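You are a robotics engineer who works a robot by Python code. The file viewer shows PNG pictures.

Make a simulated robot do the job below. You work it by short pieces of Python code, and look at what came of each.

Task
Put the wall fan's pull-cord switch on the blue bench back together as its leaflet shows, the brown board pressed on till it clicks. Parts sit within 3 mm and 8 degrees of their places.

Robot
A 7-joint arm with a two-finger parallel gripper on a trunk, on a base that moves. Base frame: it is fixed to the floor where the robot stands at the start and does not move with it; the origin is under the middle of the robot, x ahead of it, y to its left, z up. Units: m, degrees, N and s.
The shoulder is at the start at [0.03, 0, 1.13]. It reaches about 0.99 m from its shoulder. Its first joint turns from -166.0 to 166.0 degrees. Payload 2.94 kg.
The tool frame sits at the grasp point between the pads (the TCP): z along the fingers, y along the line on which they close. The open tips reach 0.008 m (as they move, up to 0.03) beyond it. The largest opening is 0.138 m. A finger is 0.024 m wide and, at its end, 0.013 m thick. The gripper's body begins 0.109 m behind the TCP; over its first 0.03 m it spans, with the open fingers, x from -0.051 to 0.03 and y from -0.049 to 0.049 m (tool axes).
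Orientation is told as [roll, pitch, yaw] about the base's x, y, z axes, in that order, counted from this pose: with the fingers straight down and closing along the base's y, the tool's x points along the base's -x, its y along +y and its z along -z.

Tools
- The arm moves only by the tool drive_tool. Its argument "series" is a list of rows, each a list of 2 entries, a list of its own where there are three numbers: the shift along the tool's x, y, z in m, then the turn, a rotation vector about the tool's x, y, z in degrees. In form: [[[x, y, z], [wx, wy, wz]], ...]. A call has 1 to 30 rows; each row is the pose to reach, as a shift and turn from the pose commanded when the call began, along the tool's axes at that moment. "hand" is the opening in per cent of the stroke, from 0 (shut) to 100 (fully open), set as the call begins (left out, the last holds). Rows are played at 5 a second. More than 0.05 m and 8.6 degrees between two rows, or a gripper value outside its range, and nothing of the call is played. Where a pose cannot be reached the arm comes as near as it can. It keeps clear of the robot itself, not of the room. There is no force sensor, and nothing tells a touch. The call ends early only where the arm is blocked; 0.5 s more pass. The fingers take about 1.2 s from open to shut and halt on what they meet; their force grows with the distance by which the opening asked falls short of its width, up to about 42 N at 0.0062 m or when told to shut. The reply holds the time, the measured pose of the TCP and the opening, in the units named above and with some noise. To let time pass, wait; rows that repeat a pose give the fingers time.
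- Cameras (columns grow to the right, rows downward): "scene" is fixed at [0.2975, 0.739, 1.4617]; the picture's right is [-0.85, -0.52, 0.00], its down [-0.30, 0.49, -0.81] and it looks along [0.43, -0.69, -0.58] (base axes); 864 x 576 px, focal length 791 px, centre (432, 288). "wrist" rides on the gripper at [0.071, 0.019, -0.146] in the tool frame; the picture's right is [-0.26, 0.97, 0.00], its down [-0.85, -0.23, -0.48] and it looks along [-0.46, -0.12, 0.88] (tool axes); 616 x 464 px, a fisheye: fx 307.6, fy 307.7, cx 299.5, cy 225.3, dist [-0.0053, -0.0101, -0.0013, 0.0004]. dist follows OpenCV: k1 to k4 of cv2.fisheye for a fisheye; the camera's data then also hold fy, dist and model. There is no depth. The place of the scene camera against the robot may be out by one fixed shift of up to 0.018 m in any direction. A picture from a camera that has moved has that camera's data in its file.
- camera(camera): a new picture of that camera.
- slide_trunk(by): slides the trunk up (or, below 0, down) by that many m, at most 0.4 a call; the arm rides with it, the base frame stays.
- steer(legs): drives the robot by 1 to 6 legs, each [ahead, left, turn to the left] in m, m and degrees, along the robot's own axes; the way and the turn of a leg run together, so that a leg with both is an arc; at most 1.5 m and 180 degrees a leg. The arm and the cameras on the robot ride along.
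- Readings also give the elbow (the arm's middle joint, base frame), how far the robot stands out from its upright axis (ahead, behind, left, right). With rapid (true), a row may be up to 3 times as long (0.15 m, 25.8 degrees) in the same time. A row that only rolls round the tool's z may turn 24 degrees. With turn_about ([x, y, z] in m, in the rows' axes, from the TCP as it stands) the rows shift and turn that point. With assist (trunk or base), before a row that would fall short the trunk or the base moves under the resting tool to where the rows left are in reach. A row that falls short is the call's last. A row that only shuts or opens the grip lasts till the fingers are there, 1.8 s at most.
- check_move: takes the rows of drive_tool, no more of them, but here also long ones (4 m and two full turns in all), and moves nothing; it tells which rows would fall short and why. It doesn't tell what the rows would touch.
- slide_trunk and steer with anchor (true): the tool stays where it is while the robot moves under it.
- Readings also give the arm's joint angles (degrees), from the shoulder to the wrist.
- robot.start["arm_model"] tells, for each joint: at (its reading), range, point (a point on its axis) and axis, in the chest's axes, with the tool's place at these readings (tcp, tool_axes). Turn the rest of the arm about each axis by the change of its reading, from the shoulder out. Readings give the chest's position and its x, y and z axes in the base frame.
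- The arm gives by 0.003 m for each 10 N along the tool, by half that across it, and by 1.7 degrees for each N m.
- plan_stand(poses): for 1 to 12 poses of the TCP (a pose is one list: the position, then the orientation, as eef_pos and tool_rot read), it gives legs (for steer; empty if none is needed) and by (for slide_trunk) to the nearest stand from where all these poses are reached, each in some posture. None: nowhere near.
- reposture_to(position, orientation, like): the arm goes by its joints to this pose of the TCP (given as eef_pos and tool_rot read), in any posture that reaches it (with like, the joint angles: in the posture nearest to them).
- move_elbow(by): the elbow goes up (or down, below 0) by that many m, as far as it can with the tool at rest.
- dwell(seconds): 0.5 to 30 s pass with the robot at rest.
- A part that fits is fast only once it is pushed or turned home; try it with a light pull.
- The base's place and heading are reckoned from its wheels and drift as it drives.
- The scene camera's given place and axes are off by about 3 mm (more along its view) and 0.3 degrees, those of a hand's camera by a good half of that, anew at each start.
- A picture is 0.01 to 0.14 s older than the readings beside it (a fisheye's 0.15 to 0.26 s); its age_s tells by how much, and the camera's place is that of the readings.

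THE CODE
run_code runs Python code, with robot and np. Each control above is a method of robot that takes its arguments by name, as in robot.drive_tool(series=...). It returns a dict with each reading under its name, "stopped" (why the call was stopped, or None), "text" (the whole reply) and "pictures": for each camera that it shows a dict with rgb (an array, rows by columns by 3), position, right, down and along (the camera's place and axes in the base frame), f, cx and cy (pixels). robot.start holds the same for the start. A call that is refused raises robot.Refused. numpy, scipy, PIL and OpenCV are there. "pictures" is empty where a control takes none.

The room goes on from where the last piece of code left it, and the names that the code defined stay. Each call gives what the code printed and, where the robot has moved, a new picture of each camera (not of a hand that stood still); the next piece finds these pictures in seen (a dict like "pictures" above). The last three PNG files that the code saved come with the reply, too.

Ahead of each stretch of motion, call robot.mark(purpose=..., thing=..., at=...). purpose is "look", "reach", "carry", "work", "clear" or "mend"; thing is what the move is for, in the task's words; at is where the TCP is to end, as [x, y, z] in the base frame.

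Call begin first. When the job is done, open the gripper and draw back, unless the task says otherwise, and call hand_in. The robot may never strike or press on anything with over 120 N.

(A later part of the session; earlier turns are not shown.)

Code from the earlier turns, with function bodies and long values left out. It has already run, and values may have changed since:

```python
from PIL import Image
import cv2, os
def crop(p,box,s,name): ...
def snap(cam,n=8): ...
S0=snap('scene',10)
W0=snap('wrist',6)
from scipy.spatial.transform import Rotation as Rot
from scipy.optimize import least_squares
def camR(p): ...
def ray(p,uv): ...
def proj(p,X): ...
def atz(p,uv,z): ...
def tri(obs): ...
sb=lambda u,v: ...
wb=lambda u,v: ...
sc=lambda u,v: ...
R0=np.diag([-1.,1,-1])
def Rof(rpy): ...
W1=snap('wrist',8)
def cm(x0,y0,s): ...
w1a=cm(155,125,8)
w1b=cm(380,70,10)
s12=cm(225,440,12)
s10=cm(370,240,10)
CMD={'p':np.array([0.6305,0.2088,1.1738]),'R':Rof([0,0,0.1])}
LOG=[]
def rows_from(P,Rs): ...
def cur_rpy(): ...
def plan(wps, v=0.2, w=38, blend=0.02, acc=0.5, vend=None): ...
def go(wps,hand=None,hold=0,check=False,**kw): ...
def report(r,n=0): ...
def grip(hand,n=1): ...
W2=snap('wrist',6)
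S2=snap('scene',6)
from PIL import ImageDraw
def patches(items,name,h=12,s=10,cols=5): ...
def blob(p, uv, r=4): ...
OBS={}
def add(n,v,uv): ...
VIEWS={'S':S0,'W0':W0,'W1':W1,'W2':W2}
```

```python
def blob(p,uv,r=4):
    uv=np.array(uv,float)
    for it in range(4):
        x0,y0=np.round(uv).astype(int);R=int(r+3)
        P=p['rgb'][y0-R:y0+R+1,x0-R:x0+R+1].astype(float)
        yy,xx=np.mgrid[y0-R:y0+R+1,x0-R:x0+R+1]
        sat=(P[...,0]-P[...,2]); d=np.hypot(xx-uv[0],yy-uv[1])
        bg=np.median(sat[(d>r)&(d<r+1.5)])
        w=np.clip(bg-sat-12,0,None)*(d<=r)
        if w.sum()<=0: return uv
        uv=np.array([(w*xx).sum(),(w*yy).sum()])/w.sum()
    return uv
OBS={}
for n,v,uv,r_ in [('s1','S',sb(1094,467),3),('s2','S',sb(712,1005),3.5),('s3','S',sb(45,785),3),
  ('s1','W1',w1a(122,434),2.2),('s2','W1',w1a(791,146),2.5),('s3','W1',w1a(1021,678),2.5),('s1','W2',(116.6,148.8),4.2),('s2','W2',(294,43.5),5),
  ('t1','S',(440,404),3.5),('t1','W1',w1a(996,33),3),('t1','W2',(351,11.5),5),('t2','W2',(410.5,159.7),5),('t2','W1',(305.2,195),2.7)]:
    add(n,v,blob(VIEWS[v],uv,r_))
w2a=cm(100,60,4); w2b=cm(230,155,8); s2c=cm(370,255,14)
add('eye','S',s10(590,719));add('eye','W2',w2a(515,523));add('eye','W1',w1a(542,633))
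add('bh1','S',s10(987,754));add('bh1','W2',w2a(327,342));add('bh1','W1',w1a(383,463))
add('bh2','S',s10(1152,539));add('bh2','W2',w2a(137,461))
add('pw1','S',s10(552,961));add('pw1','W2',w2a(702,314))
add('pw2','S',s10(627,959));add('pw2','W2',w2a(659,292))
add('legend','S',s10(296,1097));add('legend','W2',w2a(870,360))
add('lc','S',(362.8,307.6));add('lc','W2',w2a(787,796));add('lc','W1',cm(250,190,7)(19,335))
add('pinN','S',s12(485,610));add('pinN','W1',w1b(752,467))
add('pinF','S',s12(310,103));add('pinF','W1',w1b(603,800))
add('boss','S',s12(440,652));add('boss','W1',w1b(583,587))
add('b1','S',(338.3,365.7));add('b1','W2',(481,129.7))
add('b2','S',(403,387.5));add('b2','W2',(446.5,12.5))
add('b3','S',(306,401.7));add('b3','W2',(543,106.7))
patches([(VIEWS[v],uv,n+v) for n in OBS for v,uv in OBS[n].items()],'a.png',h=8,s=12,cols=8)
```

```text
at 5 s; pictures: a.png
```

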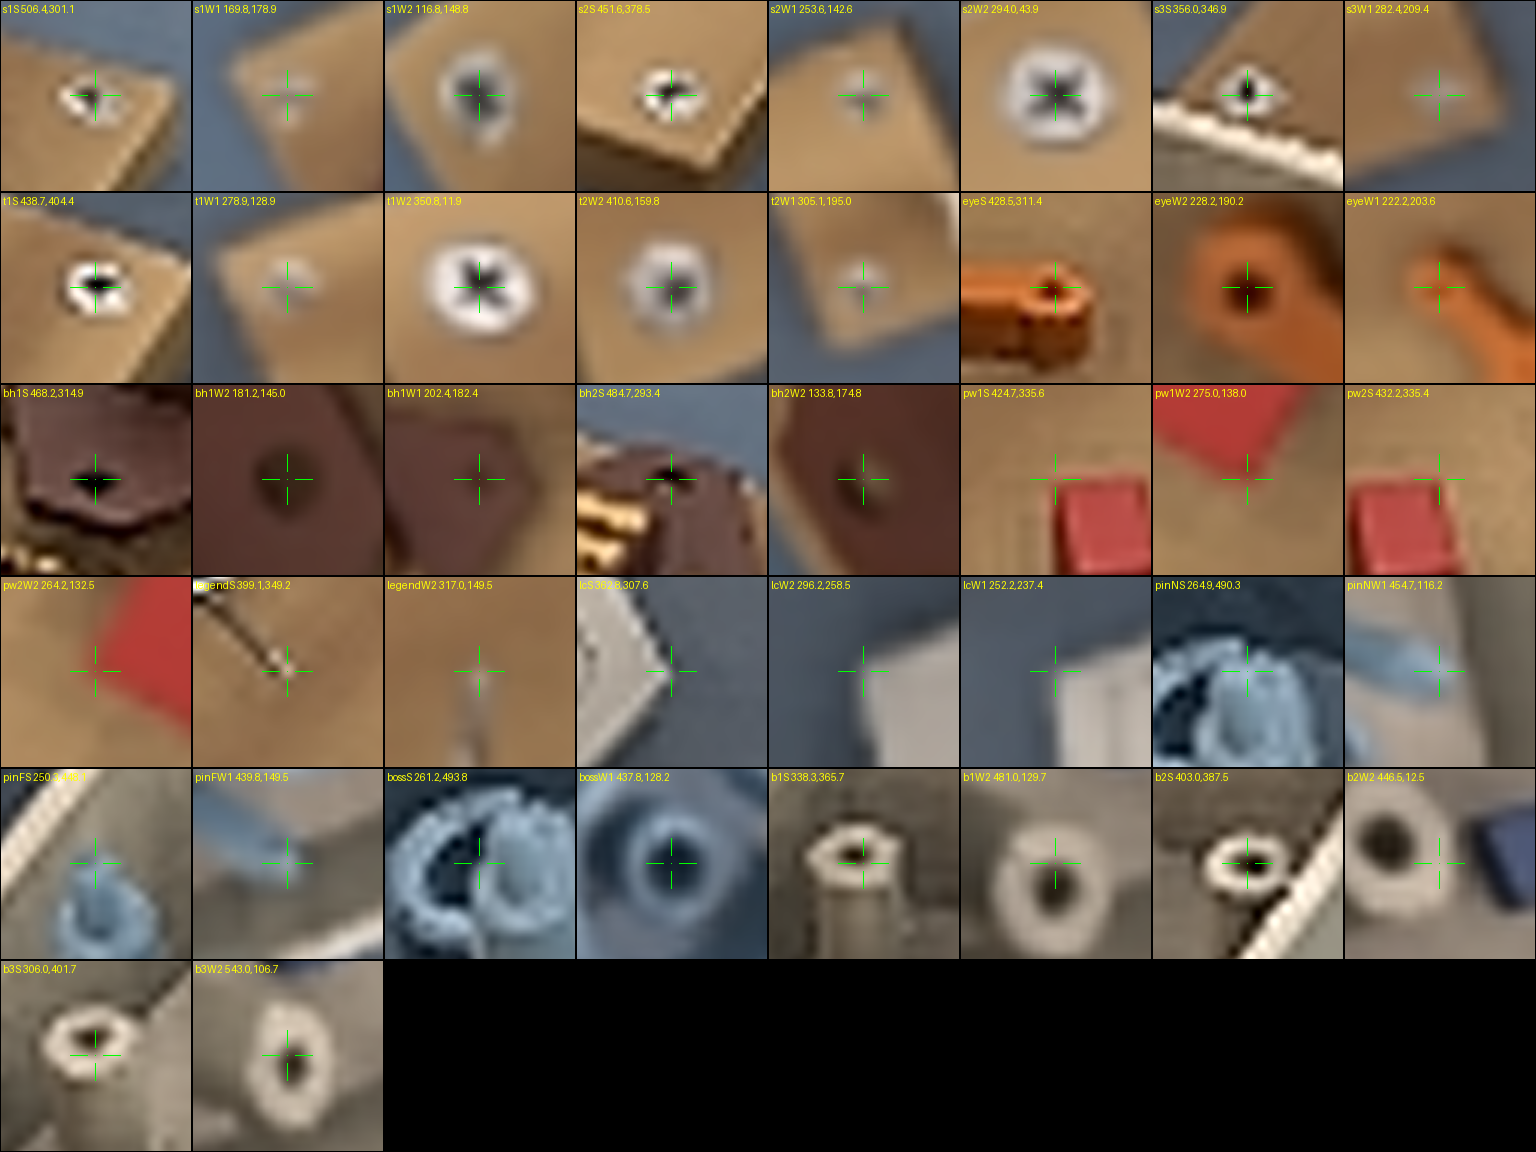

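```python
add('b1','S',(338.2,365.1));add('b1','W2',(480.9,131.9));add('b2','W2',(442.3,11.0));add('b3','S',(305.8,400.4));add('b3','W2',(543.4,107.5));add('legend','W2',(317,150))
TC=np.array([0.0714,0.0186,-0.1456])
RC=Rot.from_matrix([Rof(l[1]['tool_rot']).T@camR(l[2]) for l in LOG]+[Rof([0,0,.1]).T@camR(W0),Rof([0,0,.1]).T@camR(W1)]).mean().as_matrix()
print(RC.T)
def toolpose(w):
    R=camR(w)@RC.T; return w['position']-R@TC,R
def rpy(R): return Rot.from_matrix(R@R0.T).as_euler('xyz',degrees=True)
for w in (W0,W1,W2): print(toolpose(w)[0],rpy(toolpose(w)[1]))
CAL={'s':np.zeros(6),'w':np.zeros(6),'v':{}}
def fix(p,cal=None,name=None):
    cal=cal or CAL; q=dict(p)
    if p.get('model')=='fisheye':
        t,R=toolpose(p)
        if name in cal['v']: d=cal['v'][name]; t=t+d[:3]; R=Rot.from_rotvec(d[3:]).as_matrix()@R
        q['position']=t+R@(TC+cal['w'][:3]); M=R@Rot.from_rotvec(cal['w'][3:]).as_matrix()@RC; q['tp']=t;q['tR']=R
    else:
        q['position']=p['position']+cal['s'][:3]; M=Rot.from_rotvec(cal['s'][3:]).as_matrix()@camR(p)
    q['right'],q['down'],q['along']=M.T; return q
# pad obs: (wrist view giving the tool pose, seen in scene?, sx, sy, width, tipkey, uv)
w1r=cm(400,140,6);w1l=cm(70,200,6);s1a=cm(335,0,6)
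PADS=[('W1',0,1,1,.1381,'o',w1r(101,130)),('W1',0,-1,1,.1381,'o',w1r(122,366)),('W1',0,1,-1,.1381,'o',w1l(652,137)),('W1',0,-1,-1,.1381,'o',w1l(745,328)),
 ('W1',1,1,-1,.1381,'o',s1a(888,650)),('W1',1,-1,-1,.1381,'o',s1a(753,613)),
 ('W2',0,1,-1,.036,'36',w2b(267,248)),('W2',0,-1,-1,.036,'36',w2b(357,510)),('W2',0,1,1,.036,'36',w2b(735,123)),('W2',1,1,-1,.036,'36',s2c(680,587)),('W2',1,-1,-1,.036,'36',s2c(474,490))]
SIG={'pinN':1,'pinF':1,'boss':.8,'legend':.7,'lc':.7,'pw1':.5,'pw2':.5}
PLANE=['s1','s2','s3']
def BA(verbose=True,sv=0.0003,sr=0.0008):
    global PT,TIP,PHW
    names=[n for n in OBS if len(OBS[n])>1]; keys=sorted({p[5] for p in PADS}); vs=[v for v in VIEWS if v not in('S','W0')]
    X0=[tri([(fix(VIEWS[v],name=v),uv) for v,uv in OBS[n].items()])[0] for n in names]
    x0=np.r_[CAL['s'],CAL['w'],0.0115,0,[0.02]*len(keys),np.zeros(6*len(vs)),np.ravel(X0)]
    o1=14+len(keys);o2=o1+6*len(vs)
    def unpack(x): return {'s':x[:6],'w':x[6:12],'v':dict(zip(vs,x[o1:o2].reshape(-1,6)))},dict(zip(keys,x[14:o1])),dict(zip(names,x[o2:].reshape(-1,3)))
    def res(x,lab=None):
        cal,tip,P=unpack(x); F={v:fix(VIEWS[v],cal,v) for v in VIEWS}; out=[]
        for n in names:
            for v,uv in OBS[n].items():
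                e=proj(F[v],P[n])-uv; out+=list(e/SIG.get(n,.3))
                if lab is not None: lab.append((n,v,e.round(2)))
        for v,ins,sx,sy,w,k,uv in PADS:
            X=F[v]['tp']+F[v]['tR']@np.array([sx*x[12],sy*(w/2+x[13]),tip[k]]); e=proj(F['S' if ins else v],X)-uv; out+=list(e/.5)
            if lab is not None: lab.append(('pad',v,ins,sx,sy,e.round(2)))
        out+=list(x[:3]/.012)+list(x[3:6]/.005)+list(x[6:9]/.0017)+list(x[9:12]/.003)+[(x[12]-.0115)/.001,x[13]/.0005]
        for d in cal['v'].values(): out+=list(d[:3]/sv)+list(d[3:]/sr)
        for n in PLANE[1:]: out.append((P[n][2]-P[PLANE[0]][2])/.0001)
        return np.array(out)
    s=least_squares(res,x0,x_scale=1e-3,loss='soft_l1',f_scale=2)
    cal,TIP,PT=unpack(s.x); CAL.update(cal); PHW=s.x[12]
    sd=np.sqrt(np.diag(np.linalg.inv(s.jac.T@s.jac)))
    print('cost',s.cost,len(s.fun)-len(x0),'scene',cal['s'],'wrist',cal['w'],'sd',sd[6:12],'pad',s.x[12:14],TIP,sd[14:o1])
    if verbose:
        lab=[];res(s.x,lab);print([l for l in lab if np.abs(l[-1]).max()>.6]);print(cal['v'])
        for i,n in enumerate(names): print(n,PT[n],sd[o2+3*i:o2+3*i+3])
BA()
```

```text
[[-0.2636  0.9646 -0.0001]
 [-0.8487 -0.232  -0.4754]
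 [-0.4586 -0.1253  0.8798]]
[0.4281 0.0226 1.1736] [-0.0583 -0.0054  0.0316]
[0.6305 0.2093 1.1737] [ 0.0133 -0.0278  0.104 ]
[0.7454 0.0944 0.9019] [ 0.1452  0.133  -4.7356]
cost 10.597358990136433 52 scene [ 0.0028  0.0037 -0.0095  0.0018 -0.0007  0.001 ] wrist [-0.0011  0.0017 -0.0002 -0.0016 -0.0043 -0.0009] sd [0.0004 0.0003 0.0017 0.0016 0.0018 0.0016] pad [0.0117 0.0002] {'36': np.float64(0.027225974642831576), 'o': np.float64(0.0052539998135014004)} [0.0019 0.0018]
[]
{'W1': array([ 0.0001, -0.    ,  0.0001,  0.0001, -0.0004, -0.0001]), 'W2': array([-0.0001,  0.    , -0.0001, -0.0001,  0.0001,  0.0002])}
s1 [ 0.6704 -0.0483  0.8111] [0.0006 0.0008 0.002 ]
s2 [0.6549 0.125  0.8111] [0.0005 0.0004 0.002 ]
s3 [0.7881 0.1371 0.8111] [0.0008 0.0006 0.002 ]
t1 [0.6438 0.173  0.813 ] [0.0006 0.0005 0.002 ]
t2 [0.7709 0.1846 0.8129] [0.0009 0.0006 0.0025]
eye [0.7436 0.0354 0.8192] [0.0006 0.0007 0.0022]
bh1 [0.6938 0.0161 0.8207] [0.0005 0.0007 0.0021]
bh2 [ 0.6981 -0.0371  0.8212] [0.0006 0.0011 0.0023]
pw1 [0.7163 0.0878 0.8257] [0.0006 0.0006 0.0022]
pw2 [0.7096 0.0817 0.8247] [0.0006 0.0006 0.0022]
legend [0.7391 0.1132 0.8117] [0.0008 0.0007 0.0024]
lc [0.8323 0.0615 0.8074] [0.0015 0.001  0.0027]
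pinN [0.6623 0.4319 0.9139] [0.0014 0.0013 0.0028]
pinF [0.7072 0.4013 0.9133] [0.0015 0.0013 0.0028]
boss [0.6856 0.4169 0.8794] [0.0013 0.0012 0.0027]
b1 [0.7448 0.2253 0.8659] [0.0006 0.0006 0.0019]
b2 [0.6619 0.2179 0.8659] [0.0005 0.0006 0.0019]
b3 [0.7392 0.289  0.8658] [0.0006 0.0008 0.0019]
at 5 s; pictures: none, as the robot has not moved
```

```python
def circ(c,r,a0=0,a1=360,n=72):
    a=np.radians(np.linspace(a0,a1,n)); return np.array(c)+np.c_[r*np.cos(a),r*np.sin(a),0*a]
def over(p,C,half,curves,size=700,fixed=False,name=None):
    q=p if fixed else fix(p,name=name)
    uv=proj(q,np.array(C)); dist=np.linalg.norm(np.array(C)-q['position']); h=half/dist*q['f']; s=size/(2*h)
    M=np.array([[1/s,0,uv[0]-h],[0,1/s,uv[1]-h]])
    im=Image.fromarray(cv2.warpAffine(p['rgb'],M,(size,size),flags=cv2.INTER_CUBIC|cv2.WARP_INVERSE_MAP)); d=ImageDraw.Draw(im)
    cols=[(0,255,0),(255,255,0),(255,0,255),(0,255,255),(255,60,60)]
    for i,cv_ in enumerate(curves):
        u=(proj(q,np.atleast_2d(cv_))-(uv-h))*s
        if len(u)==1: d.ellipse([u[0,0]-2,u[0,1]-2,u[0,0]+2,u[0,1]+2],fill=cols[i%5])
        else: d.line([tuple(x) for x in u],fill=cols[i%5])
    d.text((3,3),f"o={uv[0]-h:.2f},{uv[1]-h:.2f} s={s:.3f}",fill=(255,255,0))
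    return im
def ortho(p,C,half,curves=(),size=700,name=None,grid=0.005):
    # top view: image up = +x, left = +y
    q=fix(p,name=name); g=(np.arange(size)-size/2+.5)*2*half/size
    X=np.zeros((size,size,3));X[...,0]=C[0]-g[:,None];X[...,1]=C[1]-g[None,:];X[...,2]=C[2]
    uv=proj(q,X).astype(np.float32); im=Image.fromarray(cv2.remap(p['rgb'],uv[...,0],uv[...,1],cv2.INTER_CUBIC)); d=ImageDraw.Draw(im);k=size/(2*half)
    if grid:
        n=int(half/grid)
        for i in range(-n,n+1):
            for j in range(-n,n+1):
                x,y=size/2-.5+i*grid*k,size/2-.5+j*grid*k; d.ellipse([x-1,y-1,x+1,y+1],fill=(255,255,255) if (i or j) else (255,0,0))
    cols=[(0,255,0),(255,255,0),(255,0,255),(0,255,255),(255,60,60)]
    for i,c in enumerate(curves):
        c=np.atleast_2d(c); d.line([(size/2-.5-(x[1]-C[1])*k,size/2-.5-(x[0]-C[0])*k) for x in c],fill=cols[i%5])
    d.text((3,3),f"C={np.round(C,4)} {k/1000:.2f}px/mm up=+x left=+y",fill=(255,255,0))
    return im
def sheet(ims,name,cols=None):
    cols=cols or len(ims); w,h=ims[0].size; out=Image.new('RGB',(w*cols,h*((len(ims)+cols-1)//cols)))
    for i,im in enumerate(ims): out.paste(im,((i%cols)*w,(i//cols)*h))
    out.save(name)
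ZB=0.8106
FS=fix(S0);F2=fix(W2,name='W2');F1=fix(W1,name='W1')
print(tri([(FS,s10(187,950)),(F2,w2b(683,228))]))
c=atz(F2,w2b(683,228),ZB+.007);print(c)
cs=[circ(c,.0112),circ(c,.0085),circ(c-[0,0,.007],.0112),circ(c-[0,0,.007],.0085)]
sheet([over(S0,c,.03,cs),over(W2,c,.03,cs,name='W2'),ortho(W2,c-[0,0,.0063],.035,name='W2')],'a.png')
HC=np.array([0.6850,0.4166,0.8794])
cs=[circ(HC,.007),circ(HC+[0,0,.0065],.0205),circ(HC+[0,0,.0065],.017),circ(HC-[0,0,.008],.0205),circ(HC-[0,0,.008],.017)]
sheet([over(S0,HC,.05,cs,size=900),over(W1,HC,.05,cs,name='W1',size=900)],'b.png')
```

```text
(array([0.7621, 0.103 , 0.8187]), [array([-0.2, -0.1]), array([-0.3, -0.3])])
[0.7629 0.103  0.8176]
at 5 s; pictures: b.png
```

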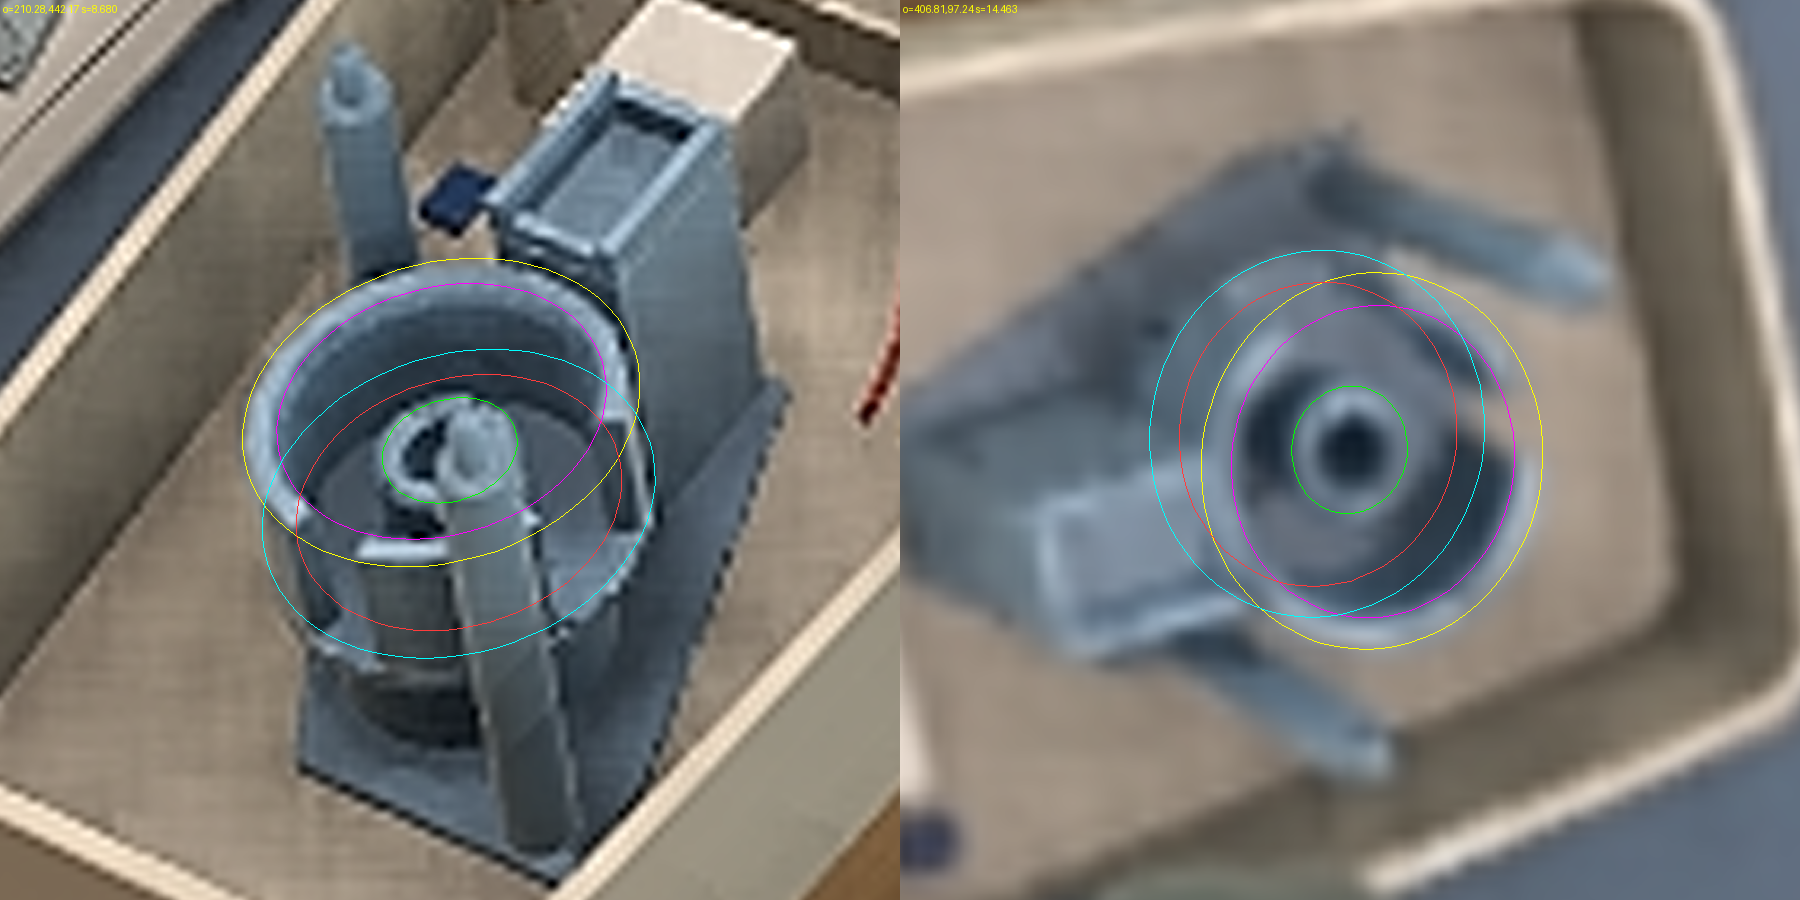

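View /workdir/runs/start0/a.png

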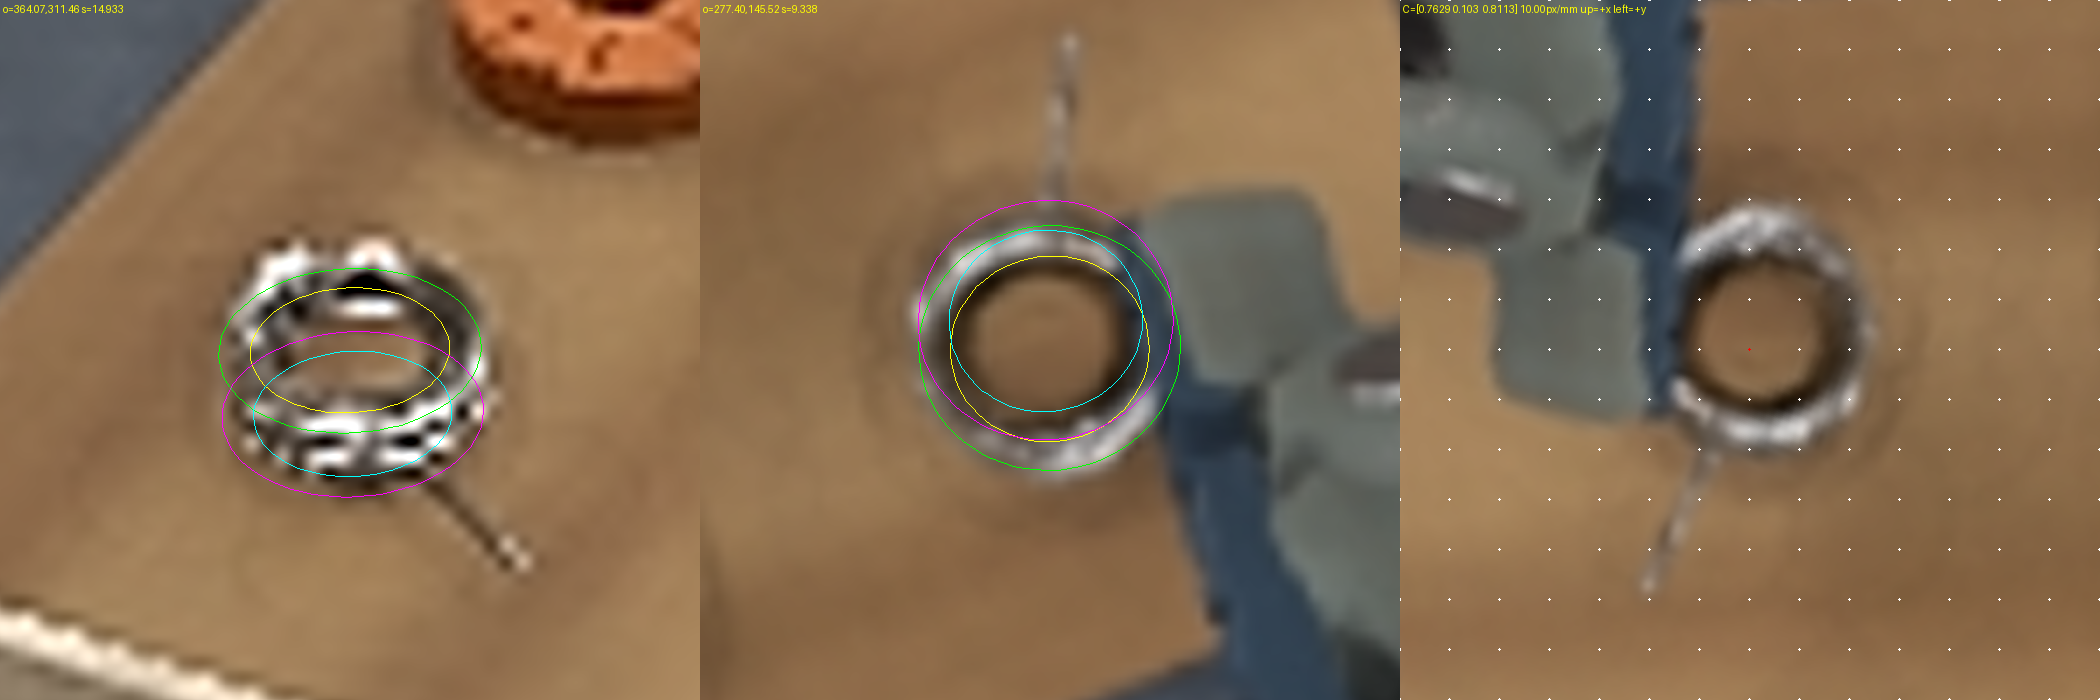

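```python
def ov(o,s,dx=0): return lambda u,v:np.array([o[0]+(u-dx)/s,o[1]+v/s])
m=ov((210.28,442.17),8.68); mw=ov((406.81,97.24),14.463,900)
def pol(X,c=None): 
    d=X-(HC if c is None else c); return f"r={np.hypot(d[0],d[1])*1e3:.1f} a={np.degrees(np.arctan2(d[1],d[0])):.1f} X={X}"
for n,uv in [('leg1',(300,515)),('leg2',(360,550)),('lev1',(535,520)),('lev2',(612,420))]: print(n,pol(atz(FS,m(*uv),0.886)))
for n,a,b in [('BL',(607,72),(1072,655)),('BR',(724,123),(1035,508)),('FL',(488,202),(1248,610))]:
    X,e=tri([(FS,m(*a)),(F1,mw(*b))]);print(n,pol(X),e)
for uv in [(607,72),(724,123),(488,202),(612,257)]: print(pol(atz(FS,m(*uv),0.8935)))
sheet([ortho(S0,[0.685,0.405,0.886],.05,size=800),ortho(S0,[0.685,0.405,0.8935],.05,size=800)],'b.png')
```

```text
leg1 r=18.5 a=80.6 X=[0.688  0.4349 0.886 ]
leg2 r=19.2 a=106.0 X=[0.6797 0.435  0.886 ]
lev1 r=19.0 a=161.4 X=[0.667  0.4227 0.886 ]
lev2 r=18.1 a=-153.4 X=[0.6688 0.4085 0.886 ]
BL r=42.1 a=-74.0 X=[0.6966 0.3761 0.8932] [array([-0.4, -0.2]), array([-0.1, -0.2])]
BR r=42.1 a=-95.5 X=[0.681  0.3747 0.8926] [array([-0., -0.]), array([-0., -0.])]
FL r=22.6 a=-61.8 X=[0.6957 0.3967 0.8927] [array([-0.5, -0.2]), array([-0.2, -0.3])]
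r=41.8 a=-74.8 X=[0.696  0.3762 0.8935]
r=41.6 a=-96.4 X=[0.6803 0.3753 0.8935]
r=21.7 a=-63.8 X=[0.6946 0.3972 0.8935]
r=21.6 a=-108.1 X=[0.6783 0.3961 0.8935]
at 5 s; pictures: b.png
```

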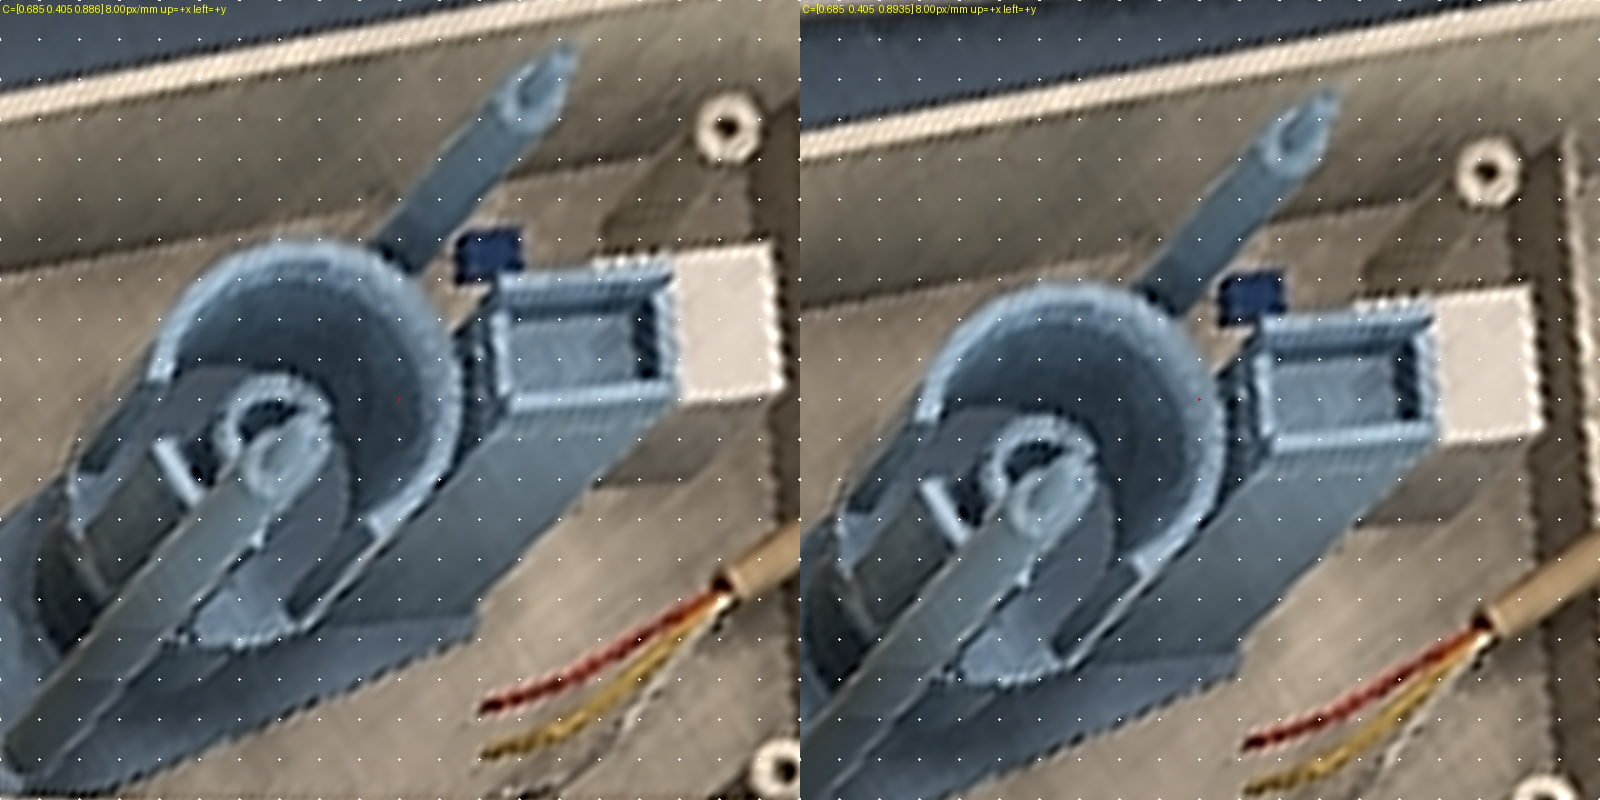

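```python
def sync():
    w=robot.camera(camera='wrist')['pictures']['wrist']; t,R=toolpose(w); d=t-CMD['p']; dr=Rot.from_matrix(R@CMD['R'].T).as_rotvec(degrees=True)
    CMD['p']=t;CMD['R']=R; print('sync',d,dr)
def report(r,n=0):
    w=robot.camera(camera='wrist')['pictures']['wrist']; t,R=toolpose(w)
    LOG.append((dict(CMD),{k:v for k,v in r.items() if k!='pictures'},{k:v for k,v in w.items() if k!='rgb'}))
    print('rows',n,'t',r['time'],'stopped',r['stopped'],'cmd',CMD['p'],cur_rpy().round(2),'\n  cam-tool',t,rpy(R).round(2),'eef',r['eef_pos'],r['tool_rot'],'w',r['gripper_width'],'\n  j',r['joint angles'],'chest',r['chest position'])
def tipz(w):
    return TIP['36']-0.07+np.sqrt(0.07**2-(w/2-0.018)**2)
def padlines(p,w,name=None):
    q=fix(p,name=name);out=[]
    for sy in(1,-1):
        z=tipz(w); L=np.array([[PHW,sy*w/2,z-.02],[PHW,sy*w/2,z],[-PHW,sy*w/2,z],[-PHW,sy*w/2,z-.02]]); out.append(q['tp']+L@q['tR'].T)
    return out
sync()
SP=np.array([0.7627,0.1030,0.8187])
robot.mark(purpose="reach",thing="spring",at=[0.7627,0.103,0.8418])
r=go([([0.7627,0.103,0.868],-12.5),([0.7627,0.103,0.8418],-12.5,0.06)],blend=0.015)
W3=snap('wrist',6);S3=snap('scene',6)
cs=[circ(SP,.0115),circ(SP,.009)]+padlines(W3,.036)
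sheet([over(S3,SP,.04,cs,size=900),over(W3,SP,.04,cs,size=900)],'a.png')
```

```text
sync [ 0.0004 -0.0006  0.0019] [0.156  0.1202 0.2642]
rows 5 t 6.2 stopped None cmd [0.7627 0.103  0.8418] [  0.    0.  -12.5] 
  cam-tool [0.7628 0.1031 0.8406] [ -0.25   0.05 -12.64] eef [0.7625, 0.1019, 0.8404] [-0.2, 0.0, -12.7] w 0.036 
  j [12.3, 46.1, 4.7, 93.3, -5.7, 40.9, 7.9] chest [0.202, 0.1871, 1.1291]
at 6 s; pictures: scene, wrist, a.png
```

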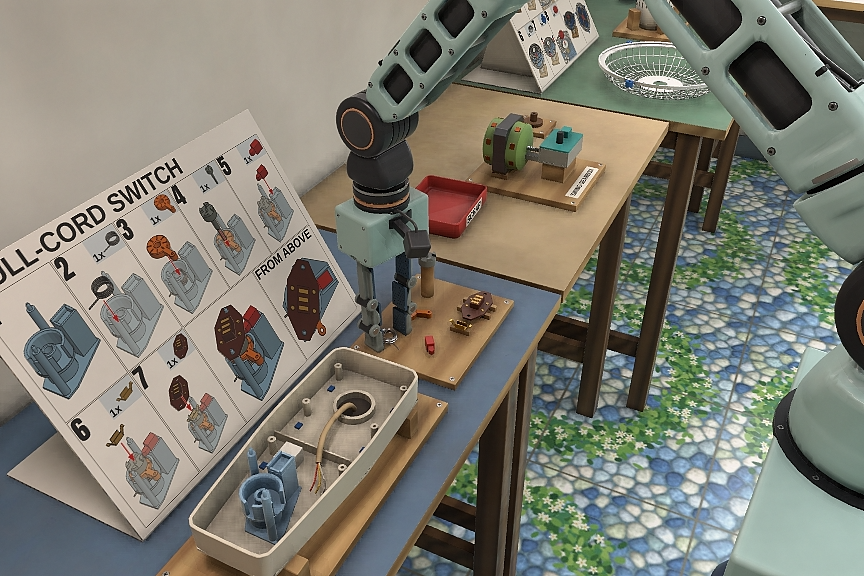

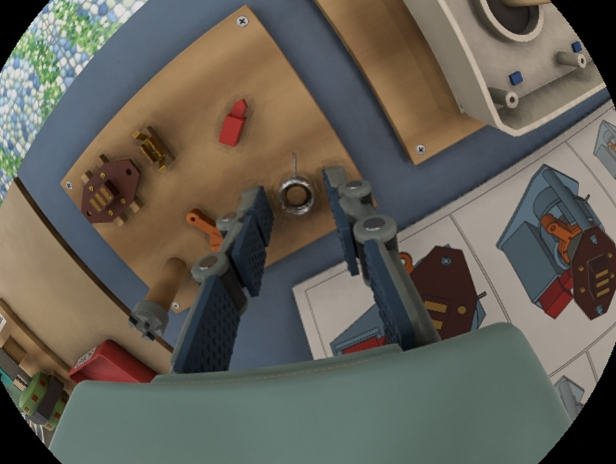

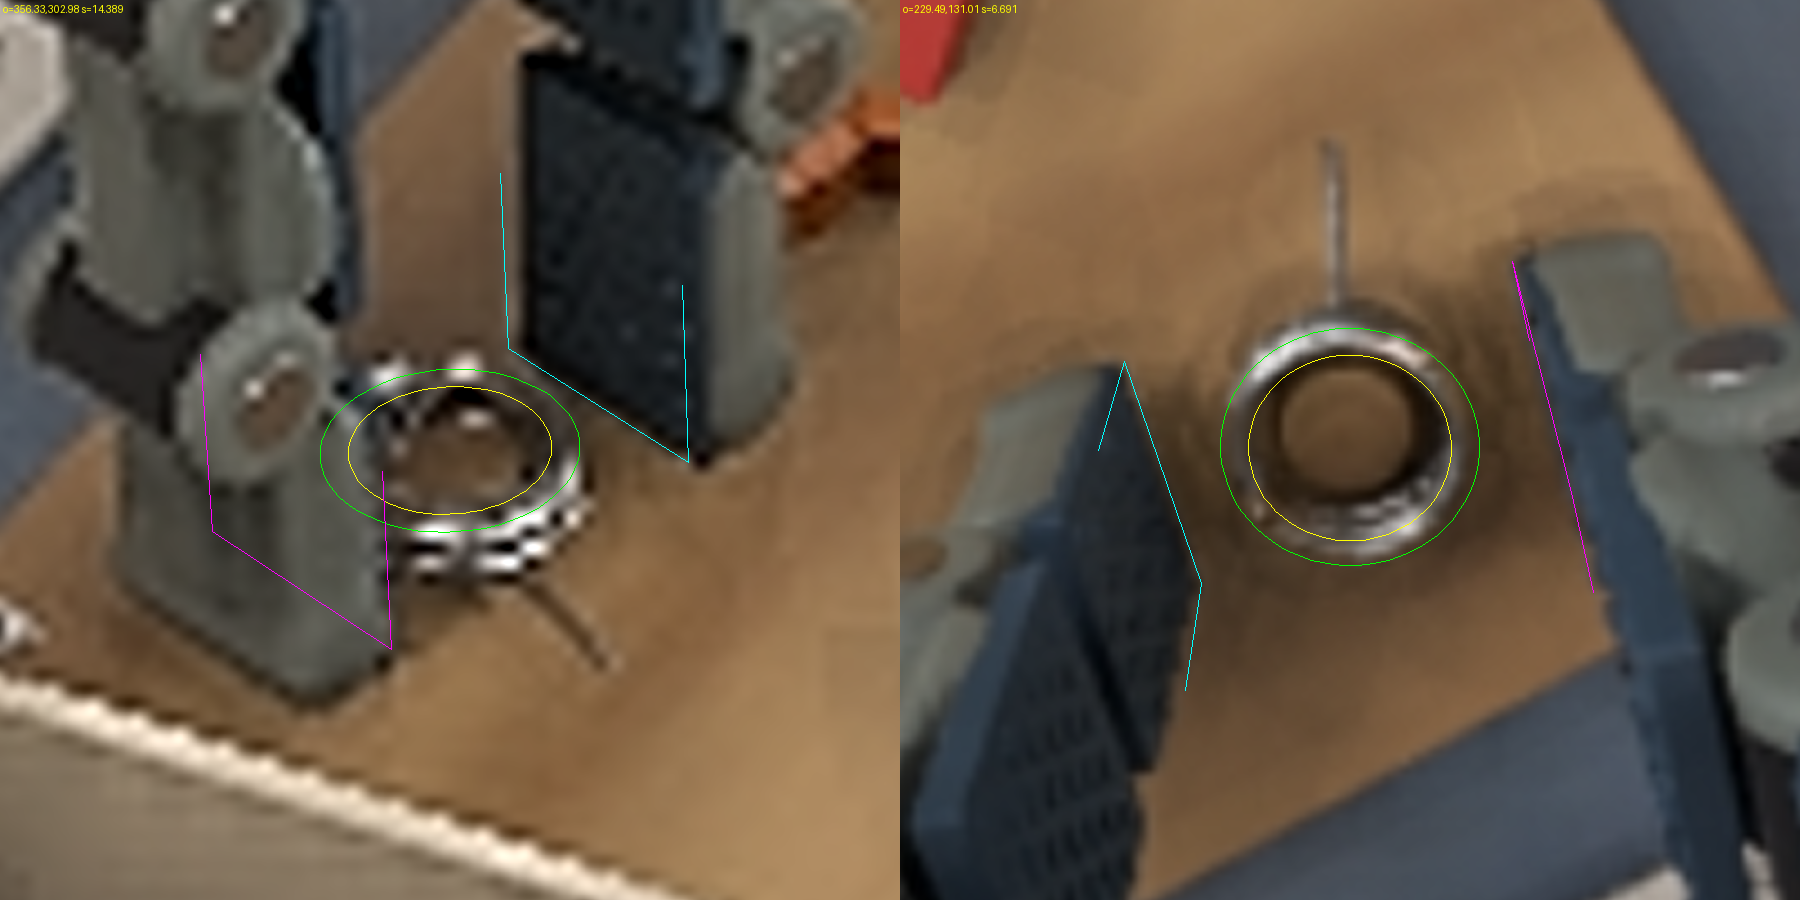

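```python
def orthoarr(q,C,half,n):
    g=(np.arange(n)-n/2+.5)*2*half/n
    X=np.zeros((n,n,3));X[...,0]=C[0]+g[:,None];X[...,1]=C[1]+g[None,:];X[...,2]=C[2]
    uv=proj(q,X).astype(np.float32); return cv2.remap(q['rgb'],uv[...,0],uv[...,1],cv2.INTER_CUBIC).astype(np.float32)
def match(ref,new,C,half=0.005,srch=0.004,res=0.0002):
    n=int(round(2*half/res));m_=int(round(srch/res))
    A=orthoarr(ref,C,n*res/2,n);B=orthoarr(new,C,(n+2*m_)*res/2,n+2*m_)
    s=cv2.matchTemplate(B,A,cv2.TM_CCOEFF_NORMED); i,j=np.unravel_index(s.argmax(),s.shape)
    if 0<i<2*m_ and 0<j<2*m_:
        di=.5*(s[i-1,j]-s[i+1,j])/(s[i-1,j]-2*s[i,j]+s[i+1,j]);dj=.5*(s[i,j-1]-s[i,j+1])/(s[i,j-1]-2*s[i,j]+s[i,j+1])
    else: return None,0,None
    d=np.array([(i+di-m_)*res,(j+dj-m_)*res,0]); return proj(new,C+d),s.max(),d
def autoadd(vn,names,thr=.8,half=0.005):
    new=fix(VIEWS[vn],name=vn)
    for n in names:
        uv=proj(new,PT[n])
        if not(8<uv[0]<608 and 8<uv[1]<456): continue
        refs=[v for v in OBS[n] if v not in(vn,'S','W0')]
        if not refs: continue
        rv=min(refs,key=lambda v:np.linalg.norm(VIEWS[v]['position']-PT[n])+.3*np.linalg.norm(VIEWS[v]['position']-VIEWS[vn]['position'])); ref=fix(VIEWS[rv],name=rv)
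        C=atz(ref,OBS[n][rv],PT[n][2]); u,sc_,d=match(ref,new,C,half)
        print(n,rv,round(float(sc_),2),None if d is None else (d*1e3).round(1)[:2],end='; ')
        if sc_>thr: add(n,vn,u)
    print()
VIEWS['W3']=W3
autoadd('W3',['s1','s2','t2','eye','bh1','bh2','pw1','pw2','lc','b1','b3','legend'])
add('s4','S',blob(S0,sb(484,296),2.5)); add('s4','W3',blob(W3,(176,306),3.5)); PLANE.append('s4'); SIG['s4']=.6
m3=ov((356.33,302.98),14.389)
PADS+=[('W3',1,1,-1,.036,'36',m3(694,470)),('W3',1,-1,-1,.036,'36',m3(518,353))]
BA(sv=0.0006,sr=0.002)
patches([(W3,OBS[n]['W3'],n) for n in OBS if 'W3' in OBS[n]],'a.png',h=8,s=12,cols=7)
```

```text
s1 W2 0.0 None; s2 W2 0.93 [1.6 0.3]; t2 W2 0.91 [-0.7 -1.1]; eye W2 0.95 [-0.5  2.4]; bh1 W2 0.95 [0.6 3.1]; bh2 W2 0.0 None; pw1 W2 0.94 [0.5 1.6]; pw2 W2 0.97 [0.4 1.4]; lc W2 0.99 [-2.6  1.4]; b1 W2 0.96 [-0.6 -2.6]; b3 W2 0.0 None; legend W2 0.59 [-1.1  1.4]; 
cost 30.411841040661976 74 scene [ 0.0019  0.0068 -0.0086  0.0024  0.0001  0.0001] wrist [-0.001   0.0017 -0.0002 -0.0019 -0.0015 -0.001 ] sd [0.0005 0.0004 0.0017 0.002  0.0022 0.0017] pad [0.0117 0.0005] {'36': np.float64(0.02934916537595956), 'o': np.float64(0.006338883469293645)} [0.0019 0.0018]
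[('pad', 'W1', 0, 1, 1, array([-0.52,  0.66])), ('pad', 'W2', 1, -1, -1, array([-0.11,  0.65])), ('pad', 'W3', 1, 1, -1, array([ 0.08, -2.05])), ('pad', 'W3', 1, -1, -1, array([-0.23, -1.75]))]
{'W1': array([ 0.0002, -0.    ,  0.    ,  0.0013, -0.0019, -0.0008]), 'W2': array([ 0.0002, -0.    , -0.0016, -0.0002,  0.0002, -0.0003]), 'W3': array([-0.0004,  0.    ,  0.0016, -0.0005,  0.0007,  0.0014])}
s1 [ 0.6699 -0.0489  0.8082] [0.0007 0.001  0.0022]
s2 [0.6545 0.1251 0.8082] [0.0006 0.0005 0.0022]
s3 [0.7883 0.1373 0.8082] [0.0008 0.0007 0.0022]
t1 [0.6433 0.1735 0.8103] [0.0006 0.0006 0.0022]
t2 [0.771  0.1849 0.8098] [0.0009 0.0007 0.0028]
eye [0.7435 0.0351 0.816 ] [0.0006 0.0008 0.0024]
bh1 [0.6935 0.0158 0.8175] [0.0006 0.0008 0.0023]
bh2 [ 0.6979 -0.0379  0.8181] [0.0007 0.0012 0.0025]
pw1 [0.7164 0.088  0.8225] [0.0006 0.0006 0.0024]
pw2 [0.7096 0.0817 0.8216] [0.0006 0.0006 0.0024]
legend [0.739  0.1133 0.8088] [0.0009 0.0007 0.0026]
lc [0.8325 0.0614 0.8042] [0.0015 0.001  0.0029]
pinN [0.6623 0.4335 0.9117] [0.0014 0.0014 0.0029]
pinF [0.7074 0.4027 0.9111] [0.0015 0.0014 0.0029]
boss [0.6856 0.4184 0.877 ] [0.0014 0.0013 0.0028]
b1 [0.745  0.2259 0.8633] [0.0006 0.0006 0.0021]
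b2 [0.6616 0.2186 0.8634] [0.0006 0.0006 0.0021]
b3 [0.7394 0.2899 0.8633] [0.0007 0.0008 0.0021]
s4 [ 0.8035 -0.0363  0.8082] [0.001  0.0012 0.0022]
at 6 s; pictures: a.png
```

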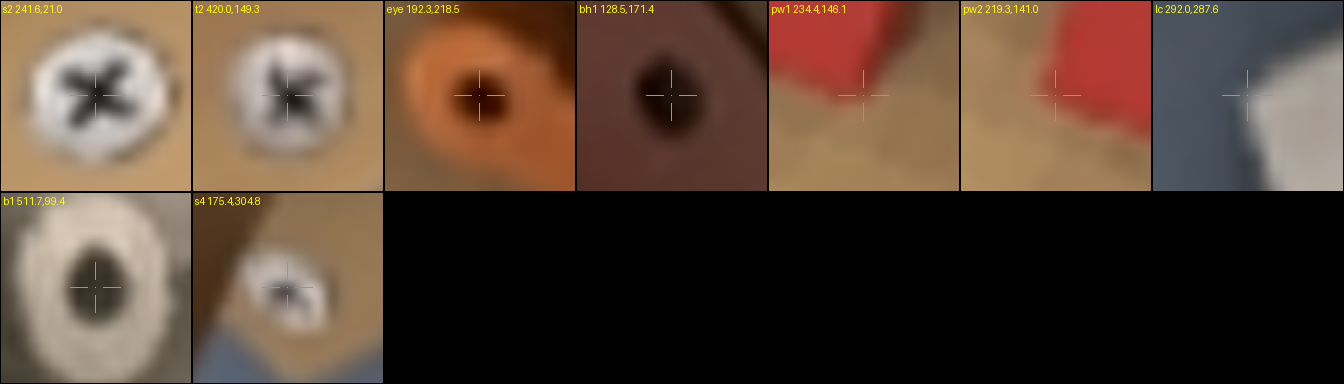

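```python
import time
print(W2['age_s'],W3['age_s'],S3['age_s'])
q=robot.camera(camera='wrist');print(q['text'],q['taken'],q['pictures']['wrist']['position'],W3['position'],q['pictures']['wrist']['age_s'])
W3b=snap('wrist',6);S3b=snap('scene',6)
for P in (W3,W3b,seen['wrist']): print(blob(P,(241.6,21),6),blob(P,(420,149.3),5.5),P['position'],P['along'])
print(np.abs(S3b['rgb'].astype(int)-S3['rgb'])[280:360,350:430].mean(),np.abs(S3b['rgb'].astype(int)-S3['rgb'])[280:360,150:230].mean())
print(open('now.json').read()[:600])
```

```text
0.251 0.252 0.03
taken  [0.6975 0.1375 0.9862] [0.6975 0.1375 0.9862] 0.252
[241.6925  20.9311] [420.0538 149.0966] [0.6975 0.1375 0.9862] [ 0.4184 -0.2261 -0.8797]
[241.672   20.9453] [420.0444 149.0941] [0.6975 0.1375 0.9862] [ 0.4184 -0.2261 -0.8797]
[241.6833  20.9478] [420.0543 149.1059] [0.6975 0.1375 0.9862] [ 0.4184 -0.2261 -0.8797]
0.35171875 0.3497395833333333
{"scene": "pics/075_scene", "wrist": "pics/075_wrist"}
at 6 s; pictures: none, as the robot has not moved
```

```python
robot.camera(camera='wrist'); time.sleep(0.5)
P=robot.camera(camera='wrist')['pictures']['wrist']
print(blob(P,(241.6,21),6),blob(P,(420,149.3),5.5),P['position'],P['along'],P['age_s'])
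```

```text
[241.6628  20.9433] [420.0342 149.0803] [0.6975 0.1375 0.9862] [ 0.4184 -0.2261 -0.8797] 0.252
at 6 s; pictures: none, as the robot has not moved
```

```python
def dropview(v):
    global PADS
    VIEWS.pop(v,None); CAL['v'].pop(v,None)
    for n in OBS: OBS[n].pop(v,None)
    PADS=[p for p in PADS if p[0]!=v]
dropview('W3')
pct=lambda w:w/0.1381*100
robot.mark(purpose="reach",thing="spring",at=[0.7627,0.103,0.8416])
r=go([([0.7627,0.103,0.8426],-12.5)],hand=pct(0.0195),hold=4)
W3=snap('wrist',6);S3=snap('scene',6);VIEWS['W3']=W3
PLANE.remove('s4');BA(False)
autoadd('W3',['s1','s2','t2','eye','bh1','bh2','pw1','pw2','lc','b1','b3'])
add('s4','W3',blob(W3,(176,305),3.5)); PLANE.append('s4')
BA()
cs=[circ(SP,.0115),circ(SP,.009)]+padlines(W3,r['gripper_width'],'W3')
sheet([over(S3,SP,.04,cs,size=900),over(W3,SP,.04,cs,size=900,name='W3')],'a.png')
```

```text
rows 5 t 7.5 stopped None cmd [0.7627 0.103  0.8426] [  0.    0.  -12.5] 
  cam-tool [0.7617 0.1046 0.8414] [ -0.22  -0.   -12.6 ] eef [0.7613, 0.1033, 0.8415] [-0.2, 0.0, -12.7] w 0.0221 
  j [12.2, 45.9, 4.8, 93.5, -5.6, 40.8, 8.0] chest [0.2019, 0.1872, 1.1291]
cost 10.597358990137089 52 scene [ 0.0028  0.0037 -0.0095  0.0018 -0.0007  0.001 ] wrist [-0.0011  0.0017 -0.0002 -0.0016 -0.0043 -0.0009] sd [0.0004 0.0003 0.0017 0.0016 0.0018 0.0016] pad [0.0117 0.0002] {'36': np.float64(0.027225974256969335), 'o': np.float64(0.0052539994575926076)} [0.0019 0.0018]
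s1 W2 0.88 [-0.9  1. ]; s2 W2 0.94 [-0.7  1.6]; t2 W2 0.92 [-0.3  1.6]; eye W2 0.97 [-0.6  1.4]; bh1 W2 0.96 [-0.8  1.5]; bh2 W2 0.9 [-0.8  2.1]; pw1 W2 0.92 [-0.3  1.8]; pw2 W2 0.97 [-0.6  1.4]; lc W2 0.99 [-0.3  1.1]; b1 W2 0.95 [-0.1  1.9]; b3 W2 0.92 [-0.   2.2]; 
cost 19.950671577090574 76 scene [ 0.0034  0.0025 -0.0087  0.0039 -0.0004  0.0009] wrist [-0.0012  0.0013 -0.     -0.0035 -0.0037 -0.0018] sd [0.0004 0.0003 0.0017 0.0016 0.0015 0.0016] pad [0.0117 0.0001] {'36': np.float64(0.02730489725633219), 'o': np.float64(0.005395708528957009)} [0.0019 0.0018]
[]
{'W1': array([ 0.0001, -0.    ,  0.0001,  0.0002, -0.0004, -0.0002]), 'W2': array([-0.0003,  0.0007,  0.    ,  0.0004,  0.0003, -0.0004]), 'W3': array([ 0.0002, -0.0006, -0.0001, -0.0005, -0.0001,  0.0008])}
s1 [ 0.6702 -0.047   0.8114] [0.0005 0.0008 0.0018]
s2 [0.6546 0.1258 0.8114] [0.0004 0.0004 0.0018]
s3 [0.7876 0.138  0.8114] [0.0007 0.0006 0.0019]
t1 [0.6436 0.1737 0.8134] [0.0005 0.0005 0.0019]
t2 [0.7705 0.1854 0.8131] [0.0008 0.0006 0.0024]
eye [0.7433 0.0363 0.8192] [0.0005 0.0007 0.002 ]
bh1 [0.6935 0.0172 0.8208] [0.0004 0.0007 0.0019]
bh2 [ 0.6978 -0.0361  0.8207] [0.0005 0.001  0.002 ]
pw1 [0.7162 0.0888 0.8256] [0.0005 0.0006 0.0021]
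pw2 [0.7094 0.0826 0.8247] [0.0004 0.0006 0.0021]
legend [0.7387 0.114  0.8119] [0.0008 0.0007 0.0023]
lc [0.8318 0.0625 0.8077] [0.0014 0.001  0.0026]
pinN [0.662  0.4321 0.9147] [0.0014 0.0012 0.0027]
pinF [0.7069 0.4016 0.9141] [0.0015 0.0012 0.0027]
boss [0.6853 0.4172 0.8802] [0.0013 0.0011 0.0026]
b1 [0.7446 0.226  0.8664] [0.0005 0.0006 0.0018]
b2 [0.6617 0.2185 0.8663] [0.0005 0.0006 0.0018]
b3 [0.7389 0.2895 0.8664] [0.0005 0.0007 0.0018]
s4 [ 0.803  -0.0351  0.8114] [0.0008 0.0011 0.0019]
at 8 s; pictures: scene, wrist, a.png
```

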